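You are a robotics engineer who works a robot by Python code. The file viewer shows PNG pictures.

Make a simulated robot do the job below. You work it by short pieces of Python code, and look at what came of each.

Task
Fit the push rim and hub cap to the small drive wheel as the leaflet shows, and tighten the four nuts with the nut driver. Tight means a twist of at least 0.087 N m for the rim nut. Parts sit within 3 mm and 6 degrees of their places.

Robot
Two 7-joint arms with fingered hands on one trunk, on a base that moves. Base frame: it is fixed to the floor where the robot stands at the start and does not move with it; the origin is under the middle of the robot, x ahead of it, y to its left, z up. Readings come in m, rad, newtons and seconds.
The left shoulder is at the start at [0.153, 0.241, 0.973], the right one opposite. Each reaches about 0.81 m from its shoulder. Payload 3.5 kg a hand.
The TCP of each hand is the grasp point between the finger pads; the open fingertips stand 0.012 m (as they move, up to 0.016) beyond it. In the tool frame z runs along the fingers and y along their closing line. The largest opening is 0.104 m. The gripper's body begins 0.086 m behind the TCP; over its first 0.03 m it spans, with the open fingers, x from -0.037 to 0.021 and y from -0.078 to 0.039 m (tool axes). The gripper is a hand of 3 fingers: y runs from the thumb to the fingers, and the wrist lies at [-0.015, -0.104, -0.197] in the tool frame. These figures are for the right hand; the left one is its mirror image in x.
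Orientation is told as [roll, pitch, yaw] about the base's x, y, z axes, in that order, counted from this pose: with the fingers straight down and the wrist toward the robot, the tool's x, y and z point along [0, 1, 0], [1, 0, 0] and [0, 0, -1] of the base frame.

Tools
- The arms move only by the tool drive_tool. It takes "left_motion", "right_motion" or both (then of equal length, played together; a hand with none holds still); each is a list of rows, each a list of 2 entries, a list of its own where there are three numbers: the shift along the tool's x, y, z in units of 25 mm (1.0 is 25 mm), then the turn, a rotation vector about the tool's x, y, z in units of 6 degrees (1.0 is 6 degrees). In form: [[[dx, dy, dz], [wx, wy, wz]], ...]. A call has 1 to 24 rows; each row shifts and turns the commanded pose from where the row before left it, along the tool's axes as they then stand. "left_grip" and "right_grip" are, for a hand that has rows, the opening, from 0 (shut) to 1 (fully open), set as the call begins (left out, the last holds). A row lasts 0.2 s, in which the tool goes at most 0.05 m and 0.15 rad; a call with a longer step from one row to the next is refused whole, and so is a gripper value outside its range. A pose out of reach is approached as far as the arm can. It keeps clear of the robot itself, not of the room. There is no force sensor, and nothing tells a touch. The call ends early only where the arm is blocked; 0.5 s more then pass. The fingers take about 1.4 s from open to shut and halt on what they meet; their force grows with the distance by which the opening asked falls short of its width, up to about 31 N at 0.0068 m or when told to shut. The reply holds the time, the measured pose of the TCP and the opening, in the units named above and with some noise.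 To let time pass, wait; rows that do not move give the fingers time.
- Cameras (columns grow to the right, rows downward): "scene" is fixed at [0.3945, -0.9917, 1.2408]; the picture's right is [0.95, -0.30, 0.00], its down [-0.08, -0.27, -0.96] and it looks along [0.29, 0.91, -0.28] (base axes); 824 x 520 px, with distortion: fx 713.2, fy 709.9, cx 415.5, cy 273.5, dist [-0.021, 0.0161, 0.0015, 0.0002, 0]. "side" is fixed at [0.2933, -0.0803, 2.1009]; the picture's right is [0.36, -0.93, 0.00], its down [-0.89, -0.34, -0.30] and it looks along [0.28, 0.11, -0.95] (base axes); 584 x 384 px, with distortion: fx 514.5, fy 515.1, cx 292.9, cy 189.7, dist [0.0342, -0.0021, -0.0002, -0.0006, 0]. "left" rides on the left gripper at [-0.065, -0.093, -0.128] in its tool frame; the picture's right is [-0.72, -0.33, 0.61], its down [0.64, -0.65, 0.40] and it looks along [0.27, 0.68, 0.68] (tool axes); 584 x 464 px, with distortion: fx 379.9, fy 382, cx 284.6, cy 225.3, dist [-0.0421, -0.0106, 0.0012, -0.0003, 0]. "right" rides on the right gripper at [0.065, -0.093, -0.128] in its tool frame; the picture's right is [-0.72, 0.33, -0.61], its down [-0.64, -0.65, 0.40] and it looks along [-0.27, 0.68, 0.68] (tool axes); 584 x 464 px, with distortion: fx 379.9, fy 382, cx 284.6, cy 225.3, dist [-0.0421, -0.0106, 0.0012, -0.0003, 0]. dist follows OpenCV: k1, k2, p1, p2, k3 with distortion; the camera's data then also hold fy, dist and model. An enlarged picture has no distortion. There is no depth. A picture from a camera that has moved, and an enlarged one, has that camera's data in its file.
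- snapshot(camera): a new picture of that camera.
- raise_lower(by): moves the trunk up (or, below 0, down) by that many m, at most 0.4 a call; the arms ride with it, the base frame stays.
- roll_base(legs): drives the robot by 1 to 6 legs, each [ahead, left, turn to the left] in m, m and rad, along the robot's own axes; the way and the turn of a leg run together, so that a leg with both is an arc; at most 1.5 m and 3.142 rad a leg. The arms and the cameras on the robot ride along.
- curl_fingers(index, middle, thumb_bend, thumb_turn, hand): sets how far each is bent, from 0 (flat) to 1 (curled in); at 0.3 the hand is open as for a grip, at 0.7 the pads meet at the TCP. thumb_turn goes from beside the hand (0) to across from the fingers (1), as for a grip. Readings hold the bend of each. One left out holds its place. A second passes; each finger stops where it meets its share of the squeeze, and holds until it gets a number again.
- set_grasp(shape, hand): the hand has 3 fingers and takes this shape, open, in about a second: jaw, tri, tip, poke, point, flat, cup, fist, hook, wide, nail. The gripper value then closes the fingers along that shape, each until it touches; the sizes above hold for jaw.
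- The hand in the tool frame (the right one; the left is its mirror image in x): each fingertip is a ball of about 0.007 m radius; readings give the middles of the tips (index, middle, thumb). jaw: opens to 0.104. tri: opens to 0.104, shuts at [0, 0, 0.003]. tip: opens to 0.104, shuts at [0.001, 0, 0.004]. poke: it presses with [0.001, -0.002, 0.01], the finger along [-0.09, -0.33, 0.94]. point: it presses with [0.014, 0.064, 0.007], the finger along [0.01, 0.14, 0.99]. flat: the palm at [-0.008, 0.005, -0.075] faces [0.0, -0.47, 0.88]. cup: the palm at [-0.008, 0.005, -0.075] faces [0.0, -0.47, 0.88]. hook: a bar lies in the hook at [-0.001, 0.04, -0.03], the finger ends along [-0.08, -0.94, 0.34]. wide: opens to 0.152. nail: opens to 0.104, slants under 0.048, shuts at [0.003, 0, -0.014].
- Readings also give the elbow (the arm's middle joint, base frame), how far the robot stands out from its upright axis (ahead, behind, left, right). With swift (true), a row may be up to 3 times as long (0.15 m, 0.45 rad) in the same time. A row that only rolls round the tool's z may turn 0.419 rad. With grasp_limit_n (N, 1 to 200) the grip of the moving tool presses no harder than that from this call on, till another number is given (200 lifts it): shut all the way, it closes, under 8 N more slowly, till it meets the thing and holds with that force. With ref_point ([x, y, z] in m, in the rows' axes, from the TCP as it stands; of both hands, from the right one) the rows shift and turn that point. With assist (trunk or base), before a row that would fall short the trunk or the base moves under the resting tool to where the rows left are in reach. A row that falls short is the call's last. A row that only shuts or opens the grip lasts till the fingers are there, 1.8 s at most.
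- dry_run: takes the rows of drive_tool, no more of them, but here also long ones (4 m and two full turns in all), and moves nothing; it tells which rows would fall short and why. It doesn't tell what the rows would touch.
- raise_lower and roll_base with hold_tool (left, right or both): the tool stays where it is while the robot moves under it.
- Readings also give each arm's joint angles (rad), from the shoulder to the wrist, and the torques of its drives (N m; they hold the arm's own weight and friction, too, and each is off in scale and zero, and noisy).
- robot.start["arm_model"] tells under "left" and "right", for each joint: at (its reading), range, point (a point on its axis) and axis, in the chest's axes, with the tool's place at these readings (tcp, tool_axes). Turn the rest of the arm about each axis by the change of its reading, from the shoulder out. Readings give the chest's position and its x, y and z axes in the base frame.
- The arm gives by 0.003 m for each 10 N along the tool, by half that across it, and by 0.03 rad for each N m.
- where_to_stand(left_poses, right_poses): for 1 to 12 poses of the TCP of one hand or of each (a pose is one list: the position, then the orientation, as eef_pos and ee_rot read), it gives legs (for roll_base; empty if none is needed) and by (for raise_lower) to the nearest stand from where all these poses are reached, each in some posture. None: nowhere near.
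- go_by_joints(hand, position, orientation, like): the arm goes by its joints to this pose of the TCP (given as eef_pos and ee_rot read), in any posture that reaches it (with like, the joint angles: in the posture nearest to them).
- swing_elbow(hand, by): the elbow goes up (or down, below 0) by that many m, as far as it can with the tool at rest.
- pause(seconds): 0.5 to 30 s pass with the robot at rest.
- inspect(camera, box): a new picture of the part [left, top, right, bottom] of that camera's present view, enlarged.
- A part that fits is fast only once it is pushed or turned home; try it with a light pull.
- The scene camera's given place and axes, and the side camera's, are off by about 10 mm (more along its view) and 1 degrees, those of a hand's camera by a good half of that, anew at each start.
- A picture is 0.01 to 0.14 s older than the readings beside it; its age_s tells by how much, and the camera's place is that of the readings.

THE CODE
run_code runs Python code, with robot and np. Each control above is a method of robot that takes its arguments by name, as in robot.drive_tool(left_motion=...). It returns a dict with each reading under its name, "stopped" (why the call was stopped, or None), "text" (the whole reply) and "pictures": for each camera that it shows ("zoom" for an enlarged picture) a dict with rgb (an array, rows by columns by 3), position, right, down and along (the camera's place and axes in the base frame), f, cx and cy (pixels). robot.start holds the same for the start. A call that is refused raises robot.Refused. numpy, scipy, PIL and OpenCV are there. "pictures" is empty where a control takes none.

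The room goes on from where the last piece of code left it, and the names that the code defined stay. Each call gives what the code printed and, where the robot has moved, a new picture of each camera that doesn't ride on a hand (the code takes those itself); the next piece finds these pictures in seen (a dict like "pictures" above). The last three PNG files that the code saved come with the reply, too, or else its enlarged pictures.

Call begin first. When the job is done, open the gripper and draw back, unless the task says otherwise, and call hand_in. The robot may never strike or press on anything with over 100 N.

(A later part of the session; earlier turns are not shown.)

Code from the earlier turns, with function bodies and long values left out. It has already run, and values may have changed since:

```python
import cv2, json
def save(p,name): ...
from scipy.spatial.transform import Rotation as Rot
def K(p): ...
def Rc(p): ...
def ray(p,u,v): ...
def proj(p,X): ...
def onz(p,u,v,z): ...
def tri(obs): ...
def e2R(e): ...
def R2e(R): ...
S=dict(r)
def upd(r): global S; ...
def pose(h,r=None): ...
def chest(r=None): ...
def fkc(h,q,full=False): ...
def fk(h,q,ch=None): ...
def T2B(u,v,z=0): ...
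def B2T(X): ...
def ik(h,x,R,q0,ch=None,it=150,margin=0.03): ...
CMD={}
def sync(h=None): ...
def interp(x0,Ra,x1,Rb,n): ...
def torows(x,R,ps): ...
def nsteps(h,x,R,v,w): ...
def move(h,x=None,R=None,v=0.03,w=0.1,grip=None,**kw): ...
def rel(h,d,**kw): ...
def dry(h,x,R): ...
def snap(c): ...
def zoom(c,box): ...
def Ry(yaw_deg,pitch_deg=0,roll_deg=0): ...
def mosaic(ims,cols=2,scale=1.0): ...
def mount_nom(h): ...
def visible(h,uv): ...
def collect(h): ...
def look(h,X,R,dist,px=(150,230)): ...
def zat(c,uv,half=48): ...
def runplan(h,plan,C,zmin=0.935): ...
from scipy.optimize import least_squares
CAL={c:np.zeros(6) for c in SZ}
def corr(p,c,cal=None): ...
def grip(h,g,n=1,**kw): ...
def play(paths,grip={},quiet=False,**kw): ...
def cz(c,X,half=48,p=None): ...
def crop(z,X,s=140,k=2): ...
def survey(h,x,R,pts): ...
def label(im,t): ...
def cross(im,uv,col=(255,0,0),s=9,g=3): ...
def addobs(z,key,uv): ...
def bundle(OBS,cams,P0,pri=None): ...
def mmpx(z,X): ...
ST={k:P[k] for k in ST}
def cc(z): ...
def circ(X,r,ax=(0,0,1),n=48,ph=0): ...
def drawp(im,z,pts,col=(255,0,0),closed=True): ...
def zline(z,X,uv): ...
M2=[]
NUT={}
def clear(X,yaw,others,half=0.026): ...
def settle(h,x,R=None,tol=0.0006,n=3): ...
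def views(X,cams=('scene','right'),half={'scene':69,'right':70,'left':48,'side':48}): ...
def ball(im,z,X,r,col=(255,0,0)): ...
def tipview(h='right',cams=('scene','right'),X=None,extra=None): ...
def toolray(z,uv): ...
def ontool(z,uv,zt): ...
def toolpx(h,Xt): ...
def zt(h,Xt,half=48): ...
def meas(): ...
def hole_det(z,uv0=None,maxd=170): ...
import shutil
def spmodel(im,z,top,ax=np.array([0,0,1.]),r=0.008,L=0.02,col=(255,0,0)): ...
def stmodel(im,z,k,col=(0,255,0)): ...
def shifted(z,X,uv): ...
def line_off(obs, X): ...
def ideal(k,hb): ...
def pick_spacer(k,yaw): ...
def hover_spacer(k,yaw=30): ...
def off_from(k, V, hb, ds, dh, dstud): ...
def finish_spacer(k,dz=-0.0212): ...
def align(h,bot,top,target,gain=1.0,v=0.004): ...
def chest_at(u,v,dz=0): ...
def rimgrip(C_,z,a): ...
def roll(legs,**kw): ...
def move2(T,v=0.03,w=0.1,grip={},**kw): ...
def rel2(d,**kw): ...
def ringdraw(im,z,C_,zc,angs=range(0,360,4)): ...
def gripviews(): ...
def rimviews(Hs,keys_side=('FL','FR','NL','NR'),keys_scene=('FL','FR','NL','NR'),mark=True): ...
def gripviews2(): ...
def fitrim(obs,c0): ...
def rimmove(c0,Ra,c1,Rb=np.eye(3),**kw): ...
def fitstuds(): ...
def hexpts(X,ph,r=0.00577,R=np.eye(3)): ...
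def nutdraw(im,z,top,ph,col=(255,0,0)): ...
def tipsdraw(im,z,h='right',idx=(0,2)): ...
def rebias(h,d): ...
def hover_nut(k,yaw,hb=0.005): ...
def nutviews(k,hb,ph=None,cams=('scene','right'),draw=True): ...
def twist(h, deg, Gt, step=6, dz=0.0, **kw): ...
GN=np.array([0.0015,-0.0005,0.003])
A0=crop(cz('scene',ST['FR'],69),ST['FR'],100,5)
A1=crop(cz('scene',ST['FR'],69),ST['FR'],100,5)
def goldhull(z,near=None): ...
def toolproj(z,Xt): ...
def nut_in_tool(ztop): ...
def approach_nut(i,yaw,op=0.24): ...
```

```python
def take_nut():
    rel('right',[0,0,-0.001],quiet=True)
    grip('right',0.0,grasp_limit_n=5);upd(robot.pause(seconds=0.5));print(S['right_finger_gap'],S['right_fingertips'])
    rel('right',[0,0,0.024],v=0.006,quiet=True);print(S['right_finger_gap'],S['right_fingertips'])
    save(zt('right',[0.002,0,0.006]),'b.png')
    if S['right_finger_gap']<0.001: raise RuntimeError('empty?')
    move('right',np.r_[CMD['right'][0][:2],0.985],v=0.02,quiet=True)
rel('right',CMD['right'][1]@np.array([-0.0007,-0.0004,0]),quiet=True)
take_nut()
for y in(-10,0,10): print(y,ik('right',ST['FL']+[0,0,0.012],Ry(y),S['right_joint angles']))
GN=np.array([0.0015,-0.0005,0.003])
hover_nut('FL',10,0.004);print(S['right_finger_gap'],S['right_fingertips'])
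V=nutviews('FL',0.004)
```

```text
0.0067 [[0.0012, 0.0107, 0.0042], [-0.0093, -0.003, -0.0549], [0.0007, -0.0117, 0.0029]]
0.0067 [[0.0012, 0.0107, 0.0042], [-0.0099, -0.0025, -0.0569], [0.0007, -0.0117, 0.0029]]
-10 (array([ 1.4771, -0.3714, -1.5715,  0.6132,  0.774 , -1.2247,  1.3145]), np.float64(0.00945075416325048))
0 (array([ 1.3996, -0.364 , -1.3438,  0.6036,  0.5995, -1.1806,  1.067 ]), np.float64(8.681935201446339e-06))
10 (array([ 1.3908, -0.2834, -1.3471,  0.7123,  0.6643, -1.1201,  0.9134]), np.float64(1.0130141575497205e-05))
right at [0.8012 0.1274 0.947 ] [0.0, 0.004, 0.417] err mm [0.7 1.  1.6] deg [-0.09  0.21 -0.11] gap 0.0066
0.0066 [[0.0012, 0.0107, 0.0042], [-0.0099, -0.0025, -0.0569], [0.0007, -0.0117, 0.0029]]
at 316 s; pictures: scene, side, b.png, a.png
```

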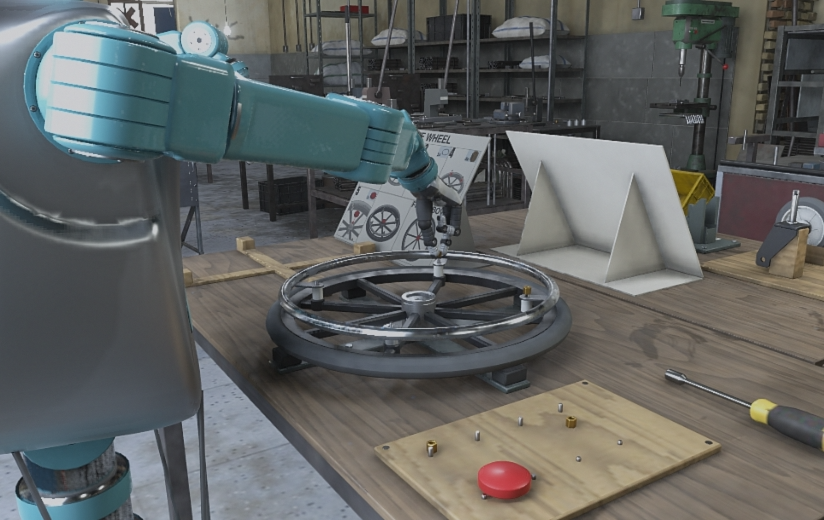

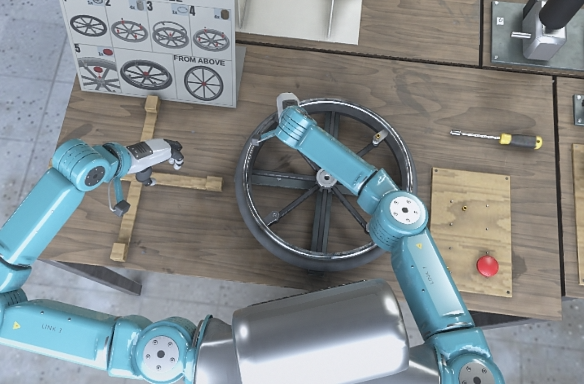

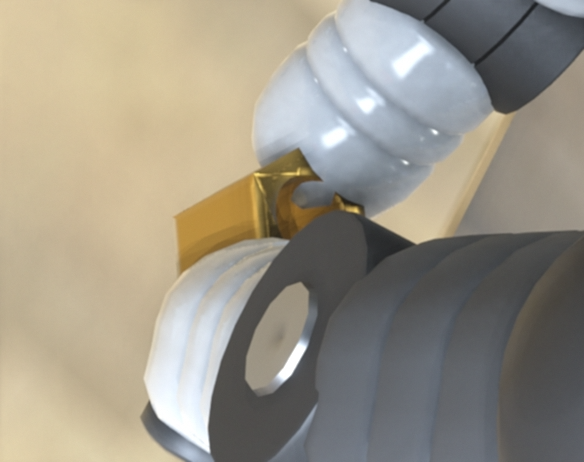

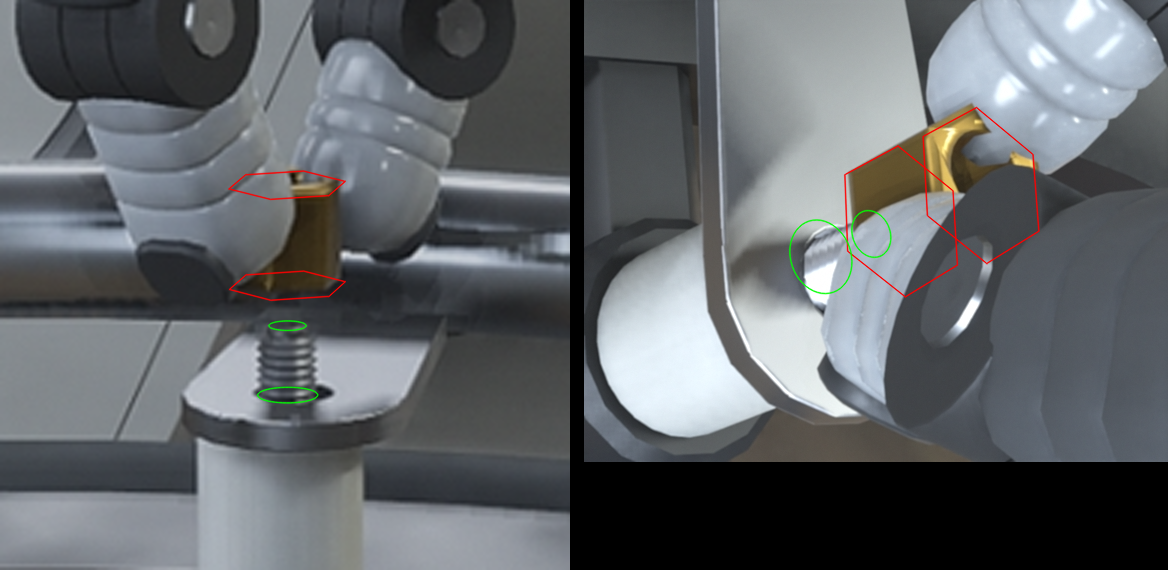

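```python
def studdraw(im,z,k,q=None):
    X=ST[k];zz=dict(z) if q is None else None
    drawp(im,z,circ(X,0.0018),(0,255,0));drawp(im,z,circ(X-[0,0,0.0298],0.0098),(0,255,0))
    d=X-cc(z)['position'];n=np.cross(d,[0,0,1]);n/=np.linalg.norm(n)
    for s in(1,-1): drawp(im,z,[X+s*n*0.0029-[0,0,0.001],X+s*n*0.0029-[0,0,0.0072]],(0,255,0),False)
def nutviews(k,hb,ph=None,cams=('scene','right'),draw=True):
    X=ST[k]+[0,0,hb];V=[];ims=[]
    if ph is None:
        R=CMD['right'][1];ph=np.arctan2(R[1,0],R[0,0])
    for c_ in cams:
        z=crop(cz(c_,X,69),X,190,3) if c_=='scene' else (cz(c_,X-[0,0,0.010],48) if c_!='side' else crop(cz(c_,X,48),X,142,4))
        V.append(z);im=z['rgb'].copy()
        if draw: nutdraw(im,z,X+[0,0,0.01],ph);studdraw(im,z,k)
        ims.append(im)
    save(mosaic(ims,len(ims)),'a.png');return V
V=nutviews('FL',0.004)
```

```text
at 316 s; pictures: a.png
```

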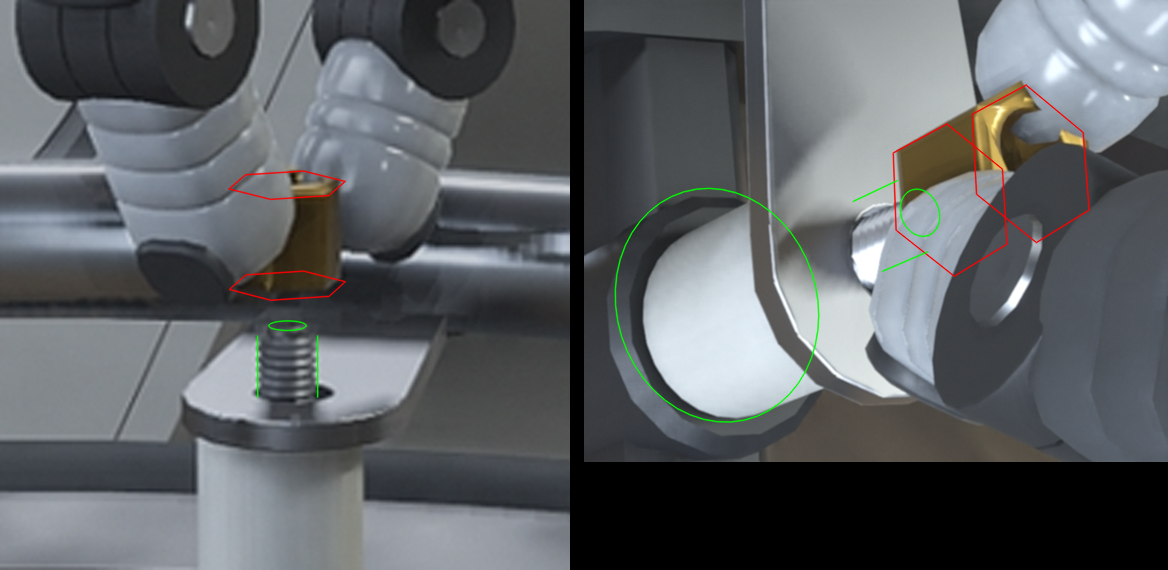

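```python
d=off_from('FL',V,0.004,(-6,-5),(3,-3),(11,17))
rel('right',-d-[0,0,0.002],quiet=True)
V=nutviews('FL',0.002)
```

```text
offset mm [0.0773 1.6989 0.1405] [0.0001, 0.0001] planes [0.0081 1.7147]
at 317 s; pictures: scene, side, a.png
```

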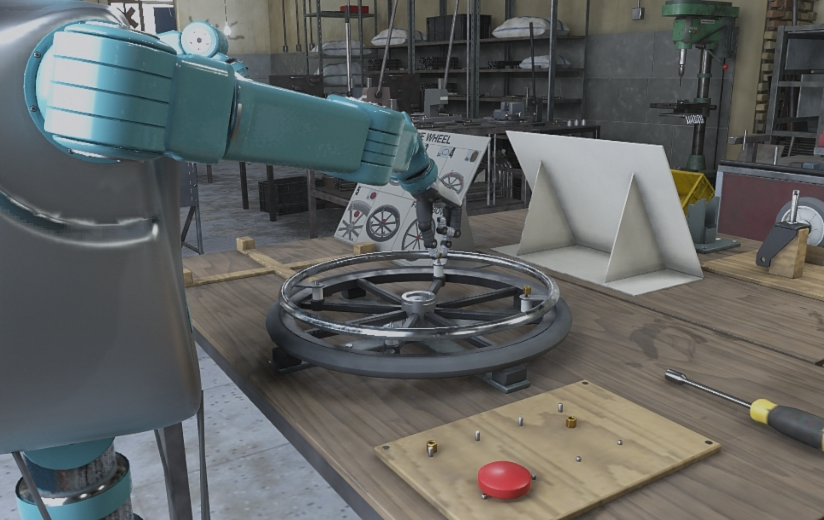

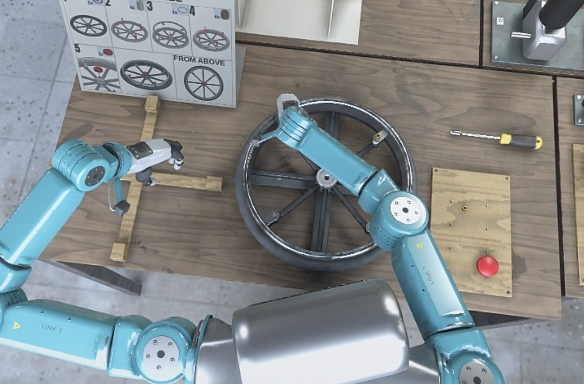

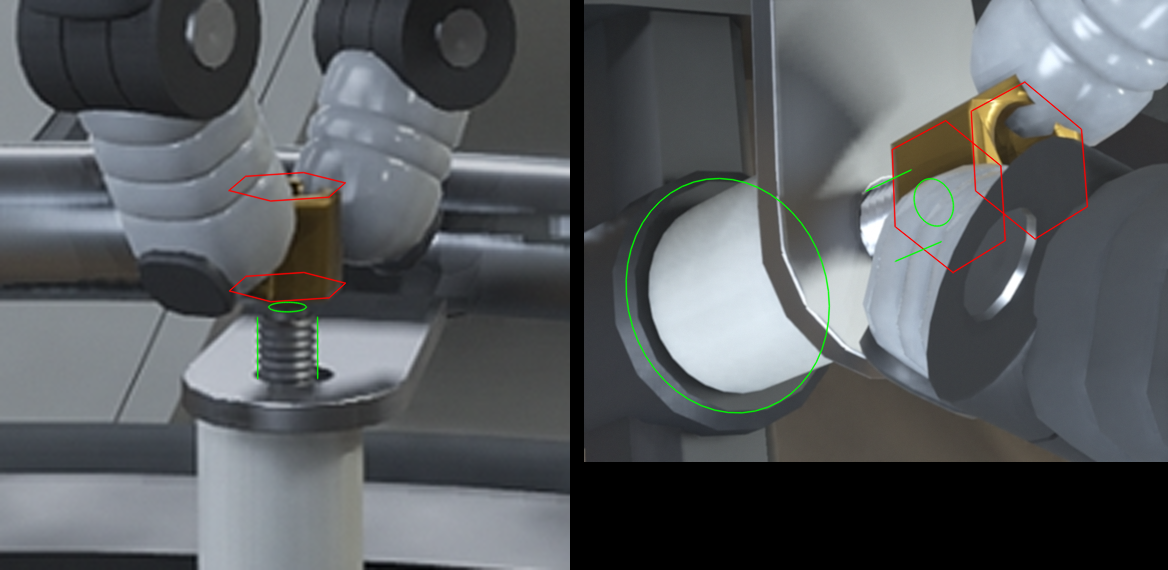

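```python
d=off_from('FL',V,0.002,(-3,2),(0,-8),(0,2))
rel('right',np.r_[-d[:2]*0.9,0],quiet=True)
rel('right',[0,0,-0.0045],v=0.001);print(S['right_finger_gap'],S['right_fingertips'])
V=nutviews('FL',-0.002)
```

```text
offset mm [ 0.1929  0.6449 -0.153 ] [0.0003, 0.0003] planes [-0.054  0.701]
right at [0.8007 0.1255 0.9395] [-0.001, 0.002, 0.418] err mm [0.5 1.4 0.7] deg [-0.1   0.08 -0.05] gap 0.0066
0.0066 [[0.0012, 0.0107, 0.0042], [-0.0099, -0.0025, -0.0569], [0.0007, -0.0117, 0.0029]]
at 318 s; pictures: scene, side, a.png
```

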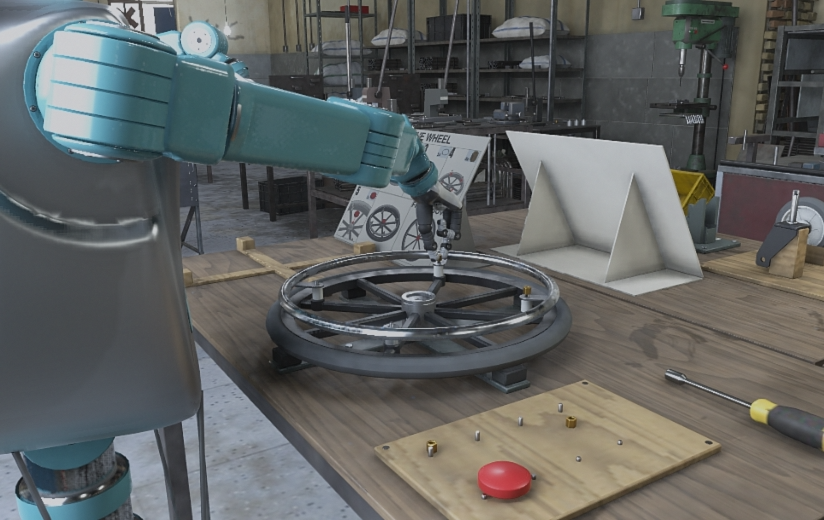

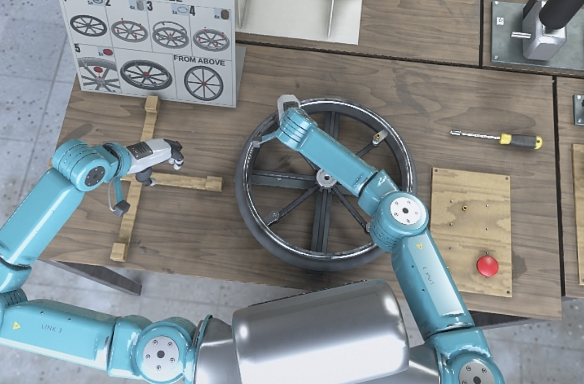

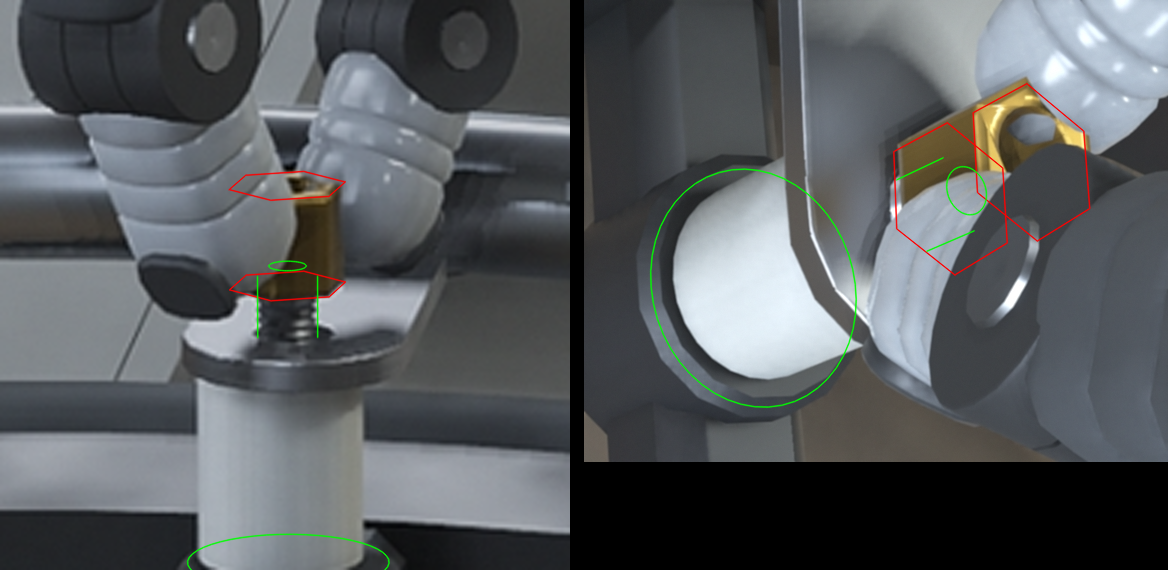

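```python
rel('right',[0,0,-0.0008],quiet=True)
twist('right',9,GN,step=3)
grip('right',0.22);rel('right',[0,0,0.002],quiet=True)
V=nutviews('FL',-0.002);shutil.copy('a.png','b.png')
twist('right',-62,GN,step=6);rel('right',[0,0,-0.0015],quiet=True)
V=nutviews('FL',-0.002)
```

```text
right at [0.8006 0.1253 0.9392] [0.004, 0.002, 0.258] err mm [0.6 1.3 1.2] deg [ 0.19  0.17 -0.22] gap 0.0066
right at [0.7999 0.1248 0.9395] [0.001, -0.001, 1.301] err mm [-0.8 -0.6 -0.5] deg [ 0.07  0.04 -2.46] gap 0.0225
at 325 s; pictures: scene, side, b.png, a.png
```

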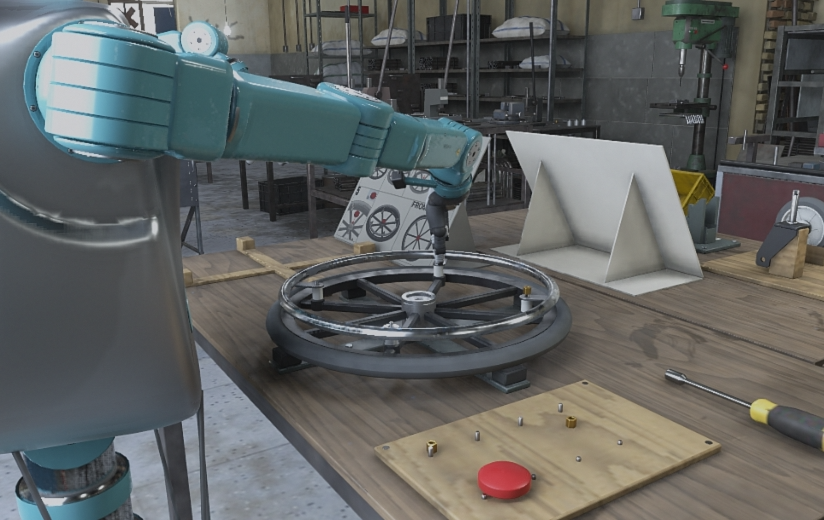

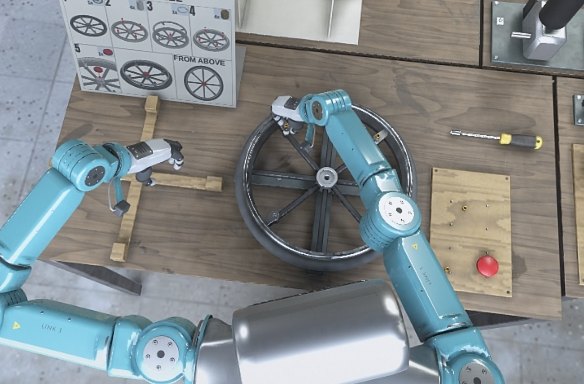

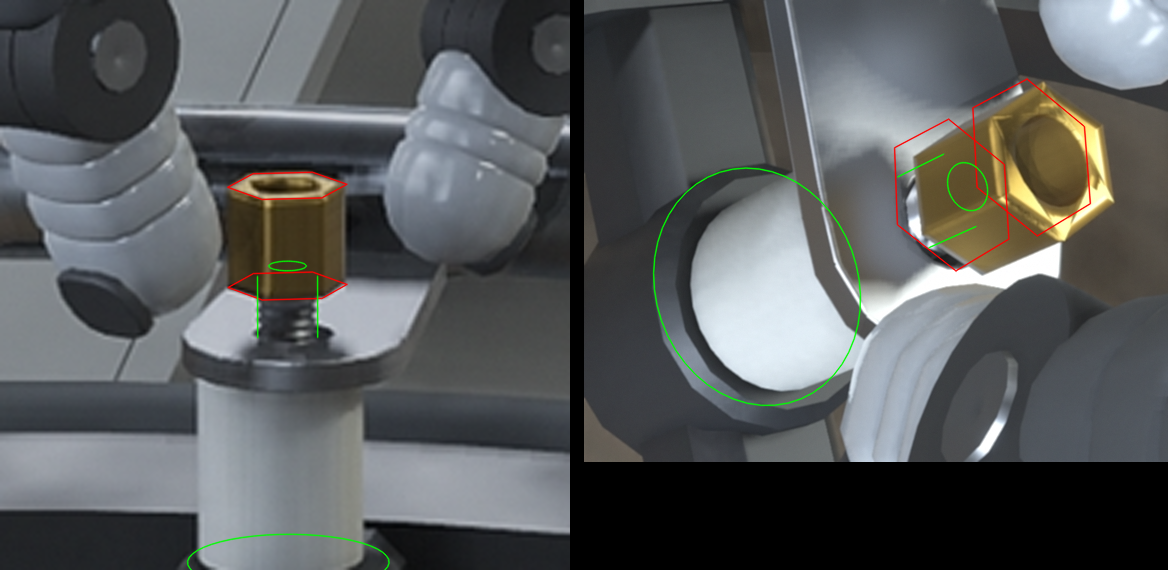

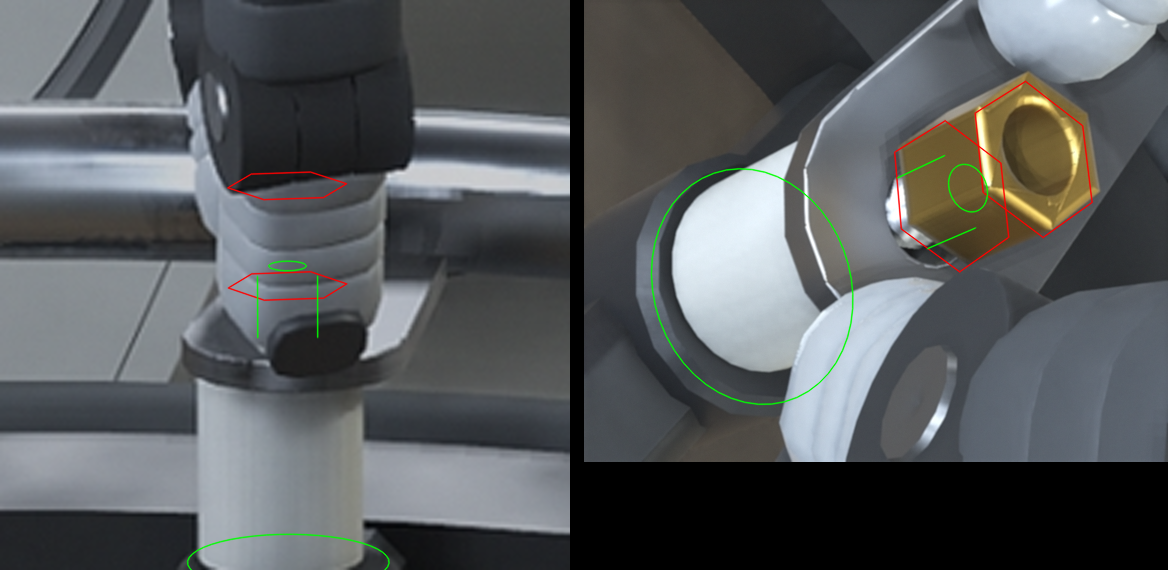

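```python
CMD['right']=(CMD['right'][0],pose('right')[1])
A0=None
grip('right',0.0,grasp_limit_n=5);print(S['right_finger_gap'],S['right_fingertips'])
twist('right',58,GN,step=5,dz=-0.0003)
grip('right',0.24);rel('right',[0,0,0.025],v=0.008)
save(mosaic([crop(cz('scene',ST[k],69),ST[k],100,4) for k in('FL','FR')]),'b.png')
approach_nut(2,-10.3)
```

```text
0.0063 [[0.0008, 0.0103, 0.0041], [-0.008, -0.0031, -0.0536], [-0.0002, -0.0097, 0.0022]]
right at [0.7998 0.1253 0.9391] [0.005, -0.002, 0.289] err mm [-0.2  1.3  0.9] deg [ 0.27 -0.1   0.13] gap 0.0058
right at [0.7985 0.1256 0.9641] [0.002, 0.001, 0.291] err mm [-1.5  1.6  0.9] deg [0.05 0.02 0.25] gap 0.0251
right at [ 0.7787 -0.3614  0.8731] [0.006, 0.005, 0.073] err mm [0.1 0.4 1.5] deg [0.32 0.31 0.48] gap 0.0251
nut in tool [ 1.4796 -0.8049] 5.7 fit 12.4
at 340 s; pictures: scene, side, b.png, a.png
```

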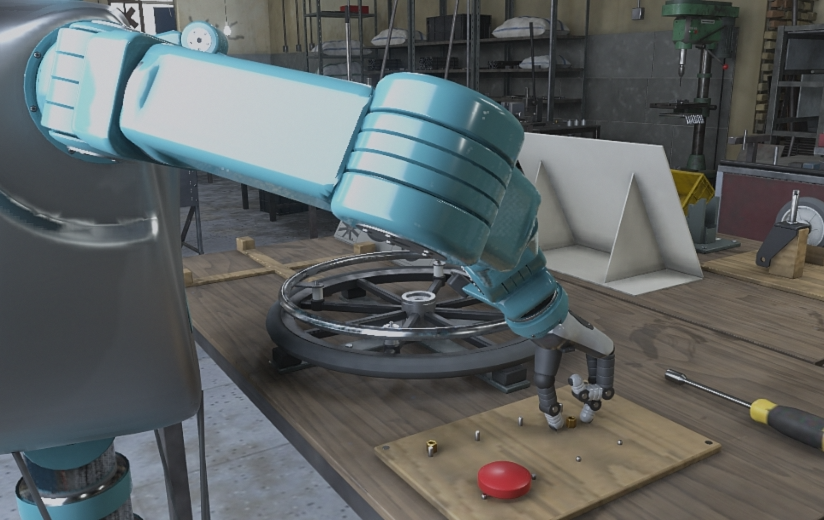

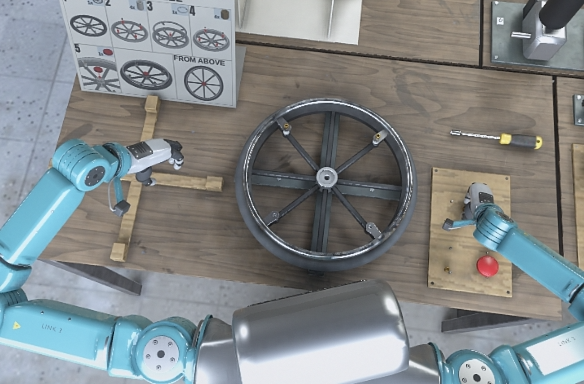

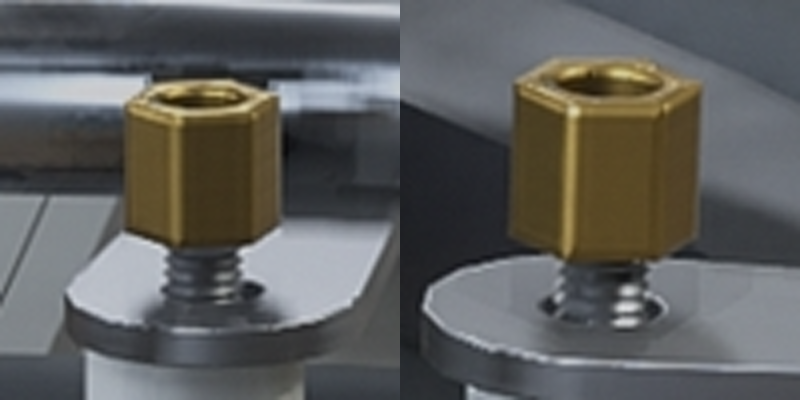

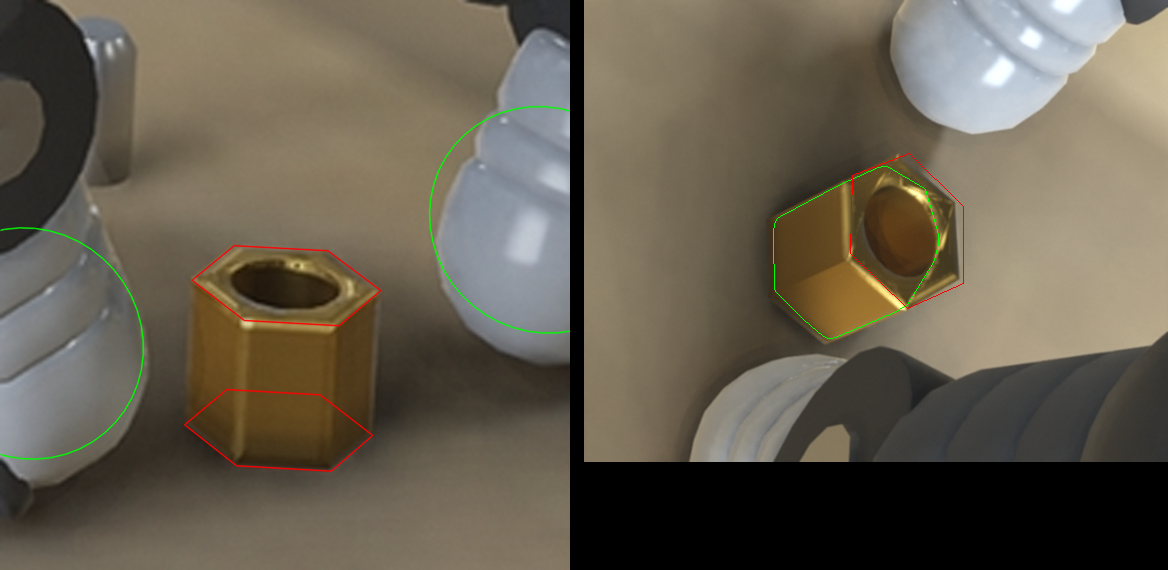

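```python
take_nut()
hover_nut('NL',15,0.003);print(S['right_finger_gap'],S['right_fingertips'])
V=nutviews('NL',0.003)
```

```text
0.0068 [[0.0009, 0.0088, 0.0038], [-0.0095, -0.0027, -0.0547], [0.0002, -0.012, 0.0028]]
0.007 [[0.0009, 0.0088, 0.0038], [-0.0085, -0.0018, -0.0578], [0.0002, -0.012, 0.0028]]
right at [0.5785 0.0706 0.9445] [0.003, -0.002, 0.508] err mm [ 0.2 -0.1  0. ] deg [ 0.21 -0.02  0.11] gap 0.0069
0.0069 [[0.0012, 0.0073, 0.0038], [-0.0085, -0.0018, -0.0578], [0.0013, -0.0123, 0.0028]]
at 353 s; pictures: scene, side, b.png, a.png
```

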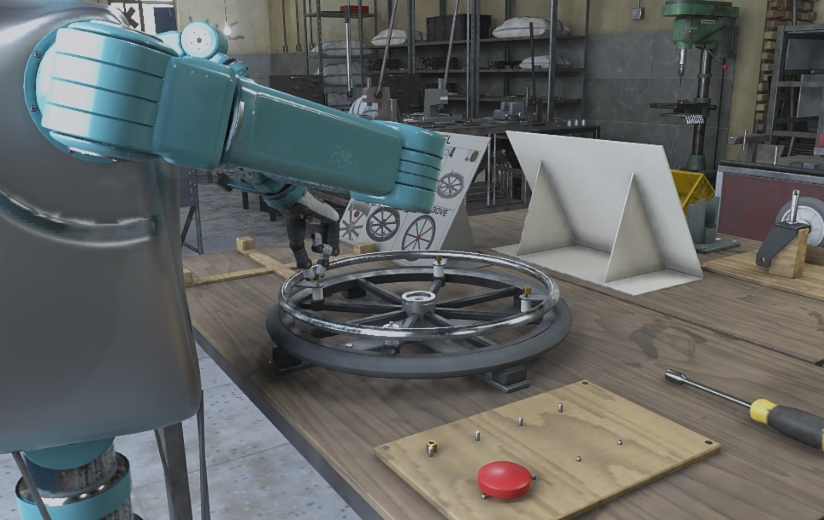

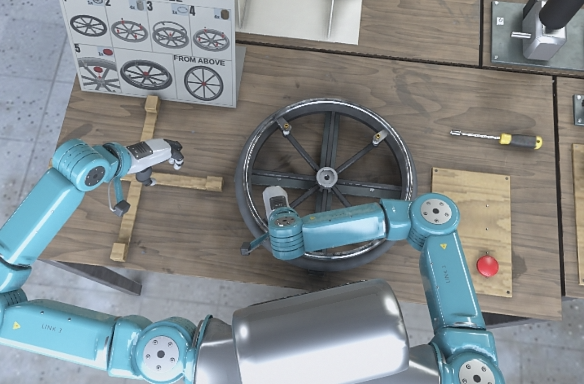

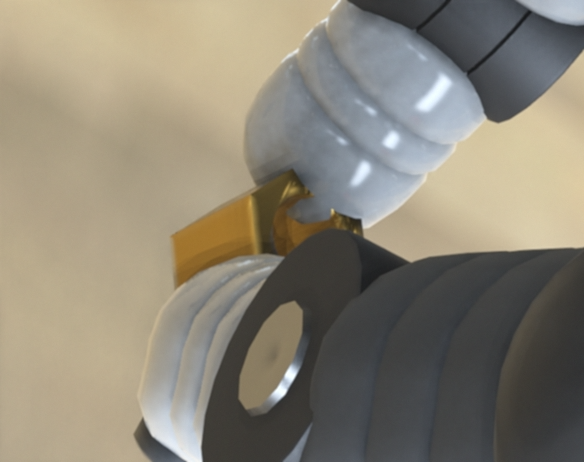

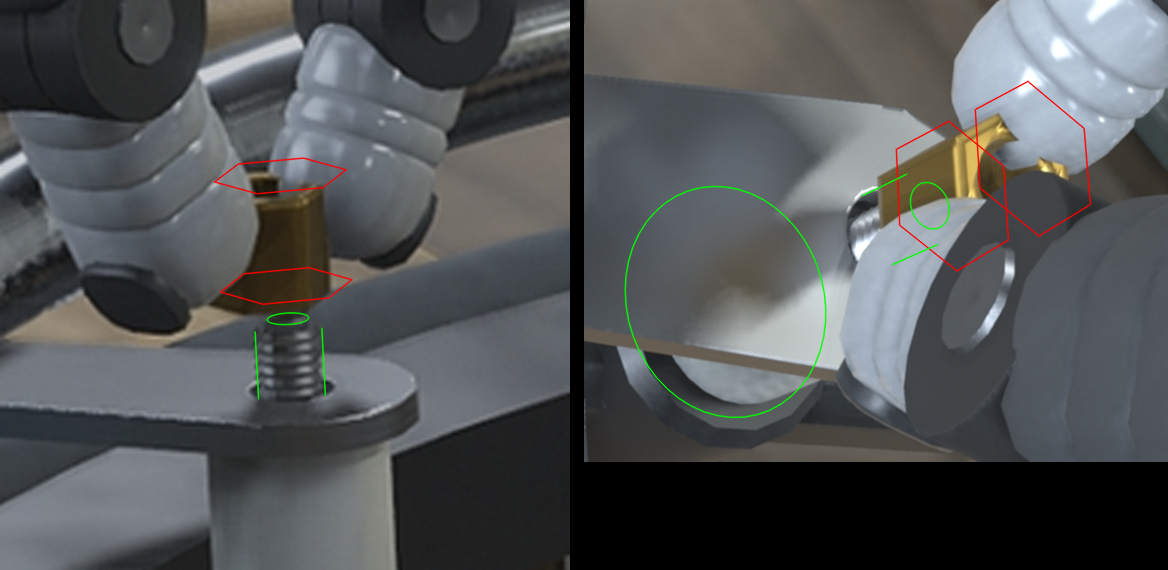

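```python
d=off_from('NL',V,0.003,(-18,10),(-19,27),(3,13))
rel('right',np.r_[-d[:2],0],quiet=True)
V=nutviews('NL',0.002)
```

```text
offset mm [-1.7056 -0.031  -0.7971] [0.0001, 0.0001] planes [-1.6334 -0.0494]
at 354 s; pictures: scene, side, a.png
```

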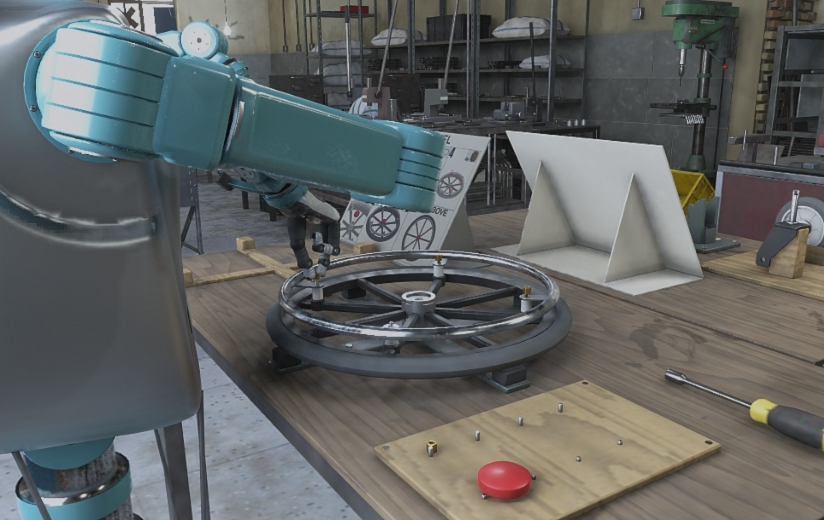

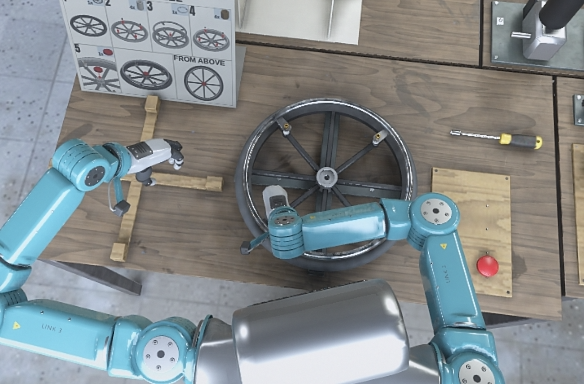

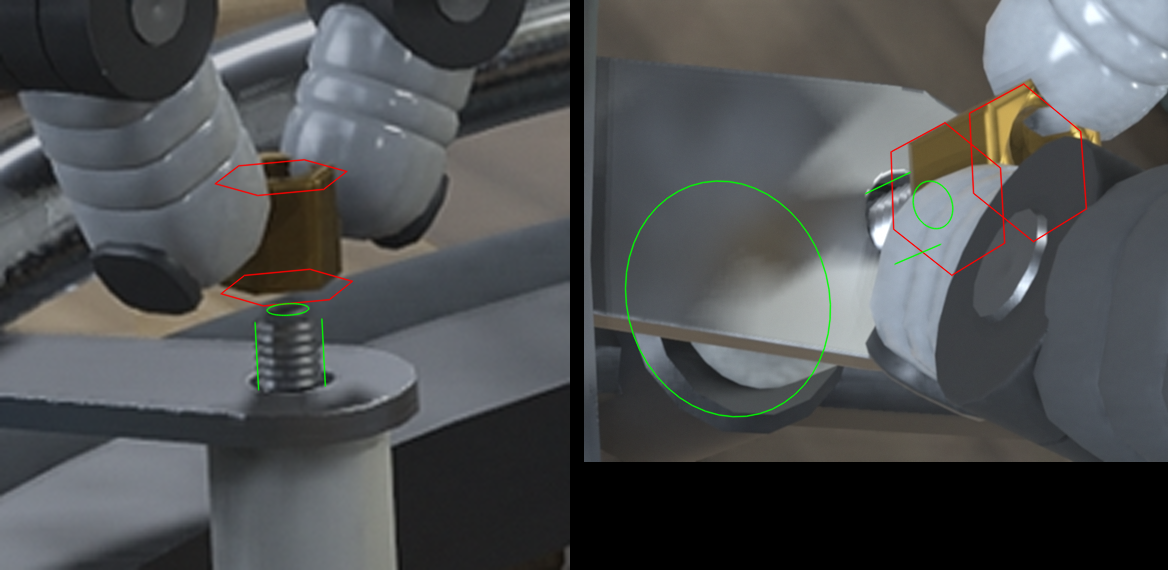

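```python
d=off_from('NL',V,0.002,(-6,-12),(18,-8),(13,-3))
rel('right',np.r_[-d[:2]*0.9,0],quiet=True)
rel('right',[0,0,-0.0056],v=0.001);print(S['right_finger_gap'],S['right_fingertips'])
V=nutviews('NL',-0.002)
```

```text
offset mm [-0.3929  0.2267  1.1091] [0.0001, 0.0001] planes [-0.4312  0.2364]
right at [0.5801 0.071  0.94  ] [0.004, -0.002, 0.51] err mm [-0.3  0.5  1.1] deg [0.26 0.01 0.22] gap 0.0067
0.0067 [[0.0012, 0.0073, 0.0038], [-0.0085, -0.0018, -0.0578], [0.0, -0.012, 0.0031]]
at 355 s; pictures: scene, side, a.png
```

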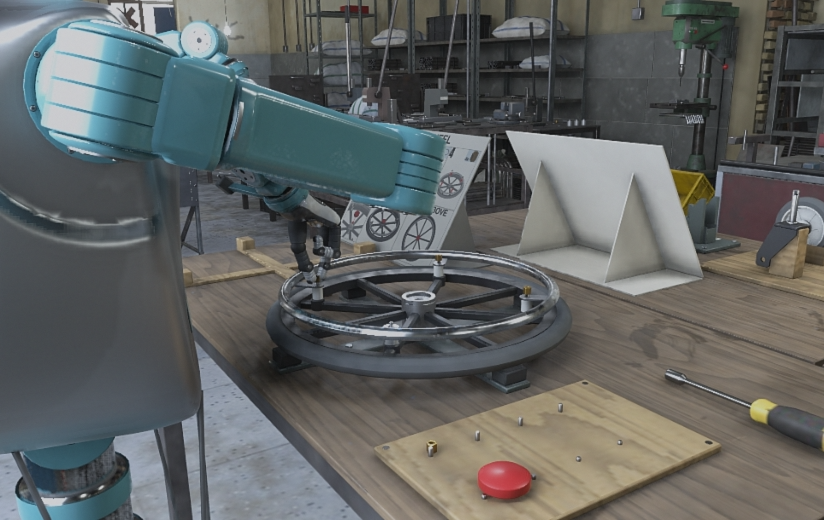

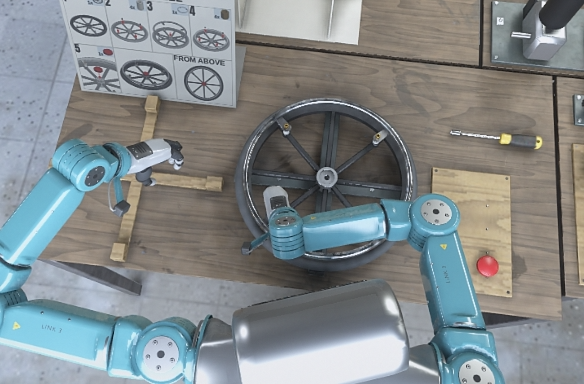

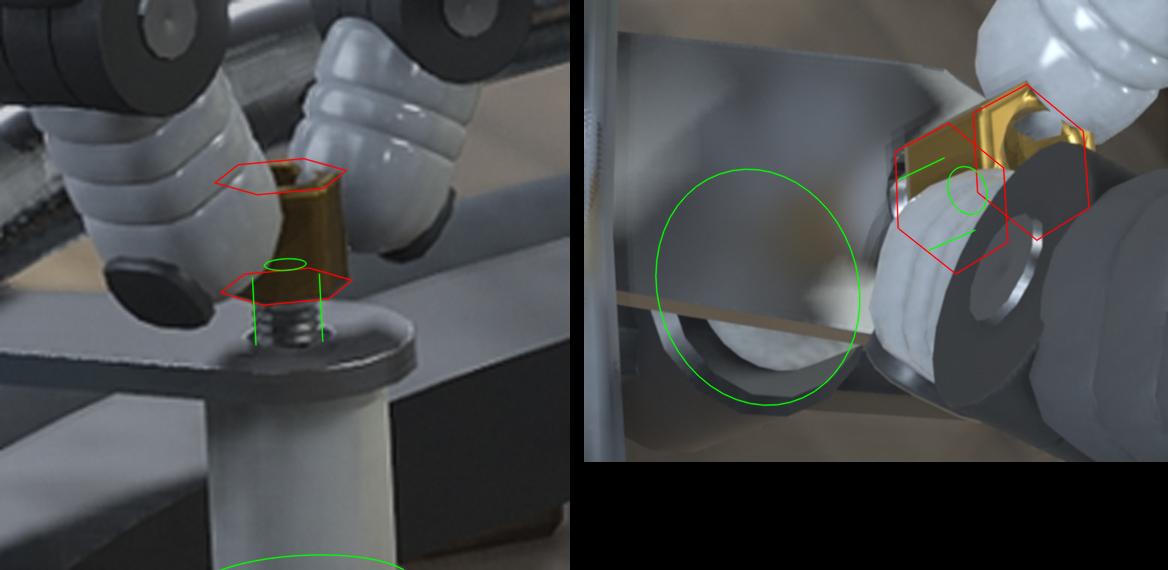

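```python
Gp=np.array([0.0015,-0.0018,0.003])
rel('right',[0,0,-0.0006],quiet=True)
twist('right',25,Gp,step=4)
grip('right',0.2);rel('right',[0,0,0.002],quiet=True)
twist('right',-65,Gp,step=6);rel('right',[0,0,-0.0015],quiet=True)
grip('right',0.0,grasp_limit_n=5);print(S['right_finger_gap'],S['right_fingertips'])
twist('right',62,Gp,step=5,dz=-0.0003)
grip('right',0.2);rel('right',[0,0,0.025],v=0.008);move('right',np.r_[CMD['right'][0][:2],0.985],quiet=True)
save(mosaic([crop(cz('scene',ST[k],69),ST[k],100,4) for k in('NL','FL','FR')],3),'b.png')
X=NUT[4][0]
save(mosaic([crop(cz('scene',X,69),X,150,3),crop(cz('side',X,48),X,90,5)]),'a.png')
for y in(-48,-18,42,72,102,132):
    print(y,*[np.round(a,3) for a in ik('right',X+[0,0,0.003],Ry(y),S['right_joint angles'])[::-1]])
for y in(102,132):
    print(y,*[np.round(a,3) for a in ik('right',X+[0,0,0.003],Ry(y),[1.3,1.5,-1.5,2,2,-0.8,-1])[::-1]])
```

```text
right at [0.5798 0.0705 0.9399] [0.0, -0.001, 0.066] err mm [-0.2  0.9  1.6] deg [ 0.   -0.06 -0.22] gap 0.0067
right at [0.5798 0.0709 0.9424] [-0.003, 0.0, 1.209] err mm [-0.3 -1.2  2.1] deg [-0.06 -0.16  0.27] gap 0.0208
0.0048 [[0.0007, 0.0095, 0.0042], [-0.0098, -0.0037, -0.0518], [0.0003, -0.0121, 0.0027]]
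right at [0.5788 0.0702 0.9387] [0.002, 0.004, 0.116] err mm [-1.3  0.5  0.2] deg [ 0.09  0.24 -0.35] gap 0.0051
right at [0.5798 0.0706 0.9628] [0.002, 0.003, 0.12] err mm [-0.3  0.9 -0.7] deg [ 0.09  0.18 -0.12] gap 0.0219
-48 0.008 [ 1.512  1.067 -2.201  2.483  0.463 -1.705  2.471]
-18 0.018 [ 1.43   1.351 -2.162  2.483  0.159 -1.264  1.875]
42 0.0 [ 1.519  1.641 -2.094  2.313  0.986 -0.435  0.131]
72 0.0 [ 1.784  1.541 -2.278  2.127  1.852 -0.599 -1.023]
102 0.0 [ 1.793  1.353 -2.265  1.962  2.13  -0.877 -1.589]
132 0.0 [ 1.72   1.176 -2.172  1.853  2.132 -1.155 -1.932]
102 0.0 [ 1.198  1.398 -1.59   1.962  2.006 -0.992 -1.511]
132 0.0 [ 1.24   1.231 -1.573  1.853  1.97  -1.326 -1.838]
at 371 s; pictures: scene, side, b.png, a.png
```

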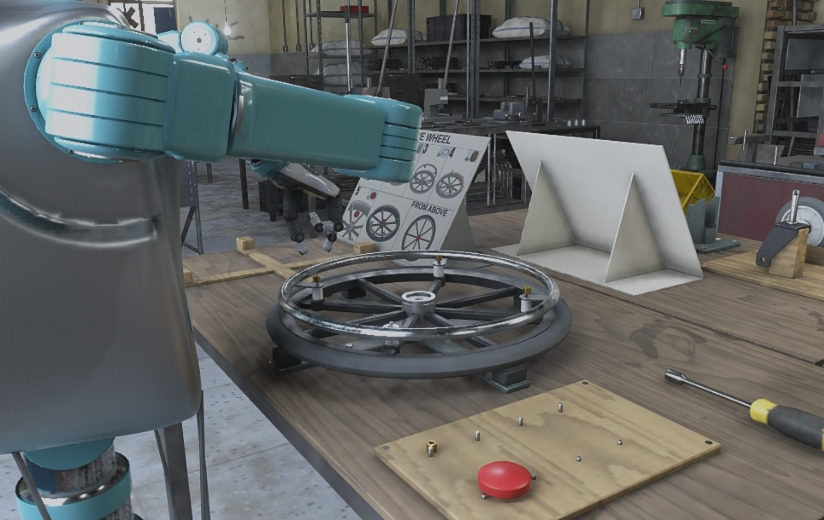

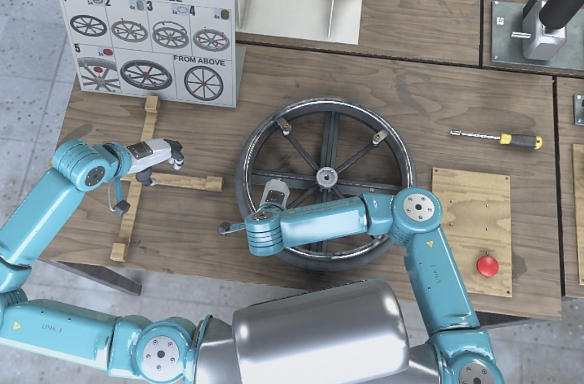

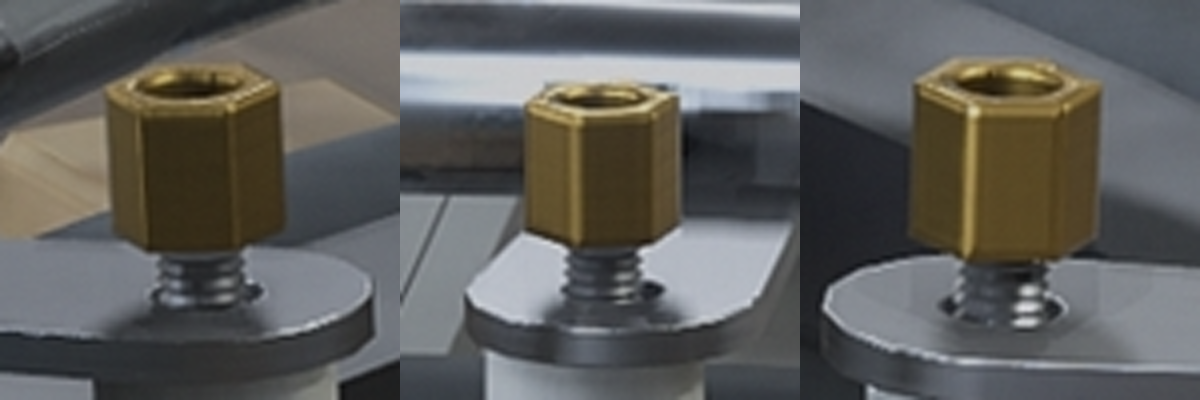

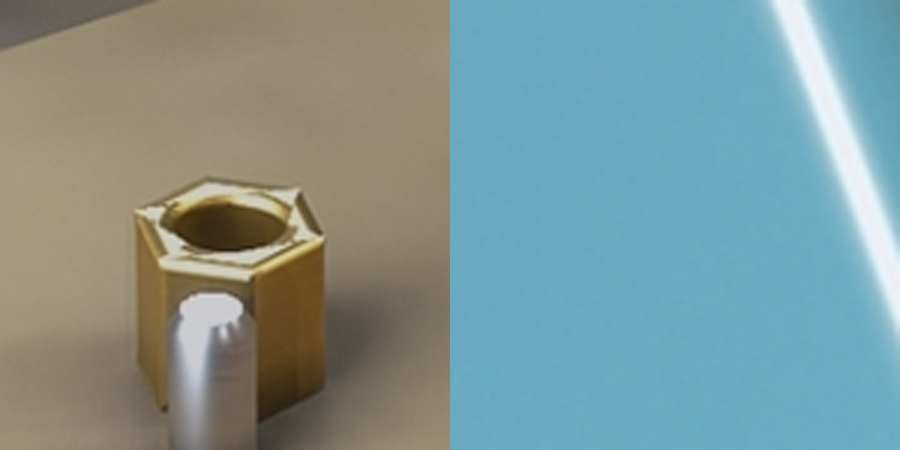

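```python
zs=crop(cz('scene',X,69),X,150,3)
Pn,e=tri([(cc(zs),212,307),(cc(M2[3]),232,197)]);N4,e2=tri([(cc(zs),228,222),(cc(M2[3]),160,128)])
d=B2T(Pn)-B2T(N4);print(B2T(Pn),e,B2T(N4),e2,d*1e3,np.linalg.norm(d[:2]),np.degrees(np.arctan2(d[1],d[0])))
for y in(102,162,-18):
    for s in(1,-1):
        c=s*0.0105*np.array([np.cos(np.radians(y)),np.sin(np.radians(y))]);print(y,s,np.linalg.norm(c-d[:2])*1e3)
print(ik('right',X+[0,0,0.003],Ry(162),[1.3,1.2,-1.5,1.8,2,-1.5,-2]))
```

```text
[ 0.5022 -0.5048  0.8685] [0.0001, 0.0001] [ 0.5082 -0.4974  0.8686] [0.0001, 0.0001] [-6.0294 -7.411  -0.1478] 0.009553843492307548 -129.13107225358073
102 1 18.095024362237794
102 -1 8.696087872200662
162 1 11.366530252765157
162 -1 16.548529873193843
-18 1 16.548529873193843
-18 -1 11.366530252765155
(array([ 1.2659,  1.0837, -1.5743,  1.8243,  1.8478, -1.592 , -2.1252]), np.float64(9.66829107188405e-05))
at 371 s; pictures: 879_zoom.png
```

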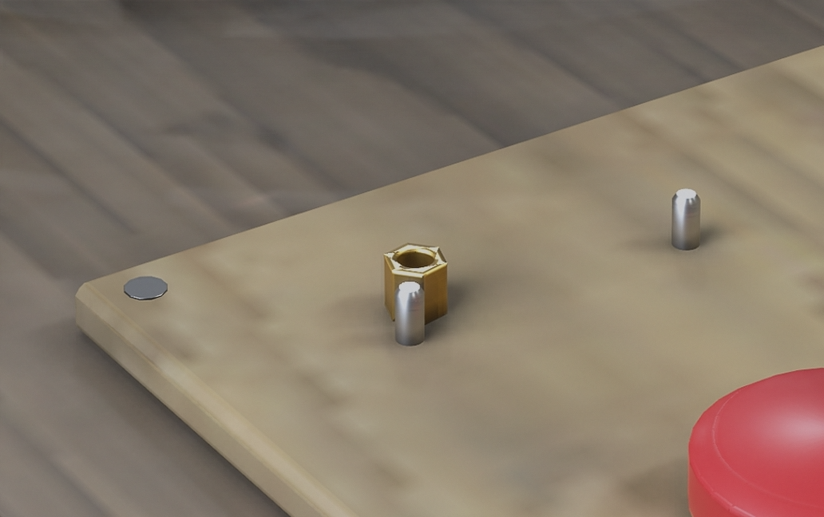

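```python
move('right',T2B(0.62,-0.42,0.99),Ry(60),quiet=True)
print(dry('right',np.r_[X[:2],0.985],Ry(158)))
approach_nut(4,158,0.22);print(S['right_joint angles'])
```

```text
every row is in reach
right fingertips at the last pose, as now bent (base frame): [[0.595, -0.356, 0.982], [0.618, -0.351, 1.033], [0.631, -0.361, 0.983]]
right at [ 0.6108 -0.3556  0.8725] [0.0, -0.006, 3.002] err mm [-1.9  1.9  0.9] deg [0.05 0.34 0.  ] gap 0.0233
nut in tool [ 4.3688 -5.6526] 1.9 fit 28.0
[1.381, 1.089, -1.731, 1.827, 1.911, -1.497, -2.096]
at 382 s; pictures: scene, side, a.png
```

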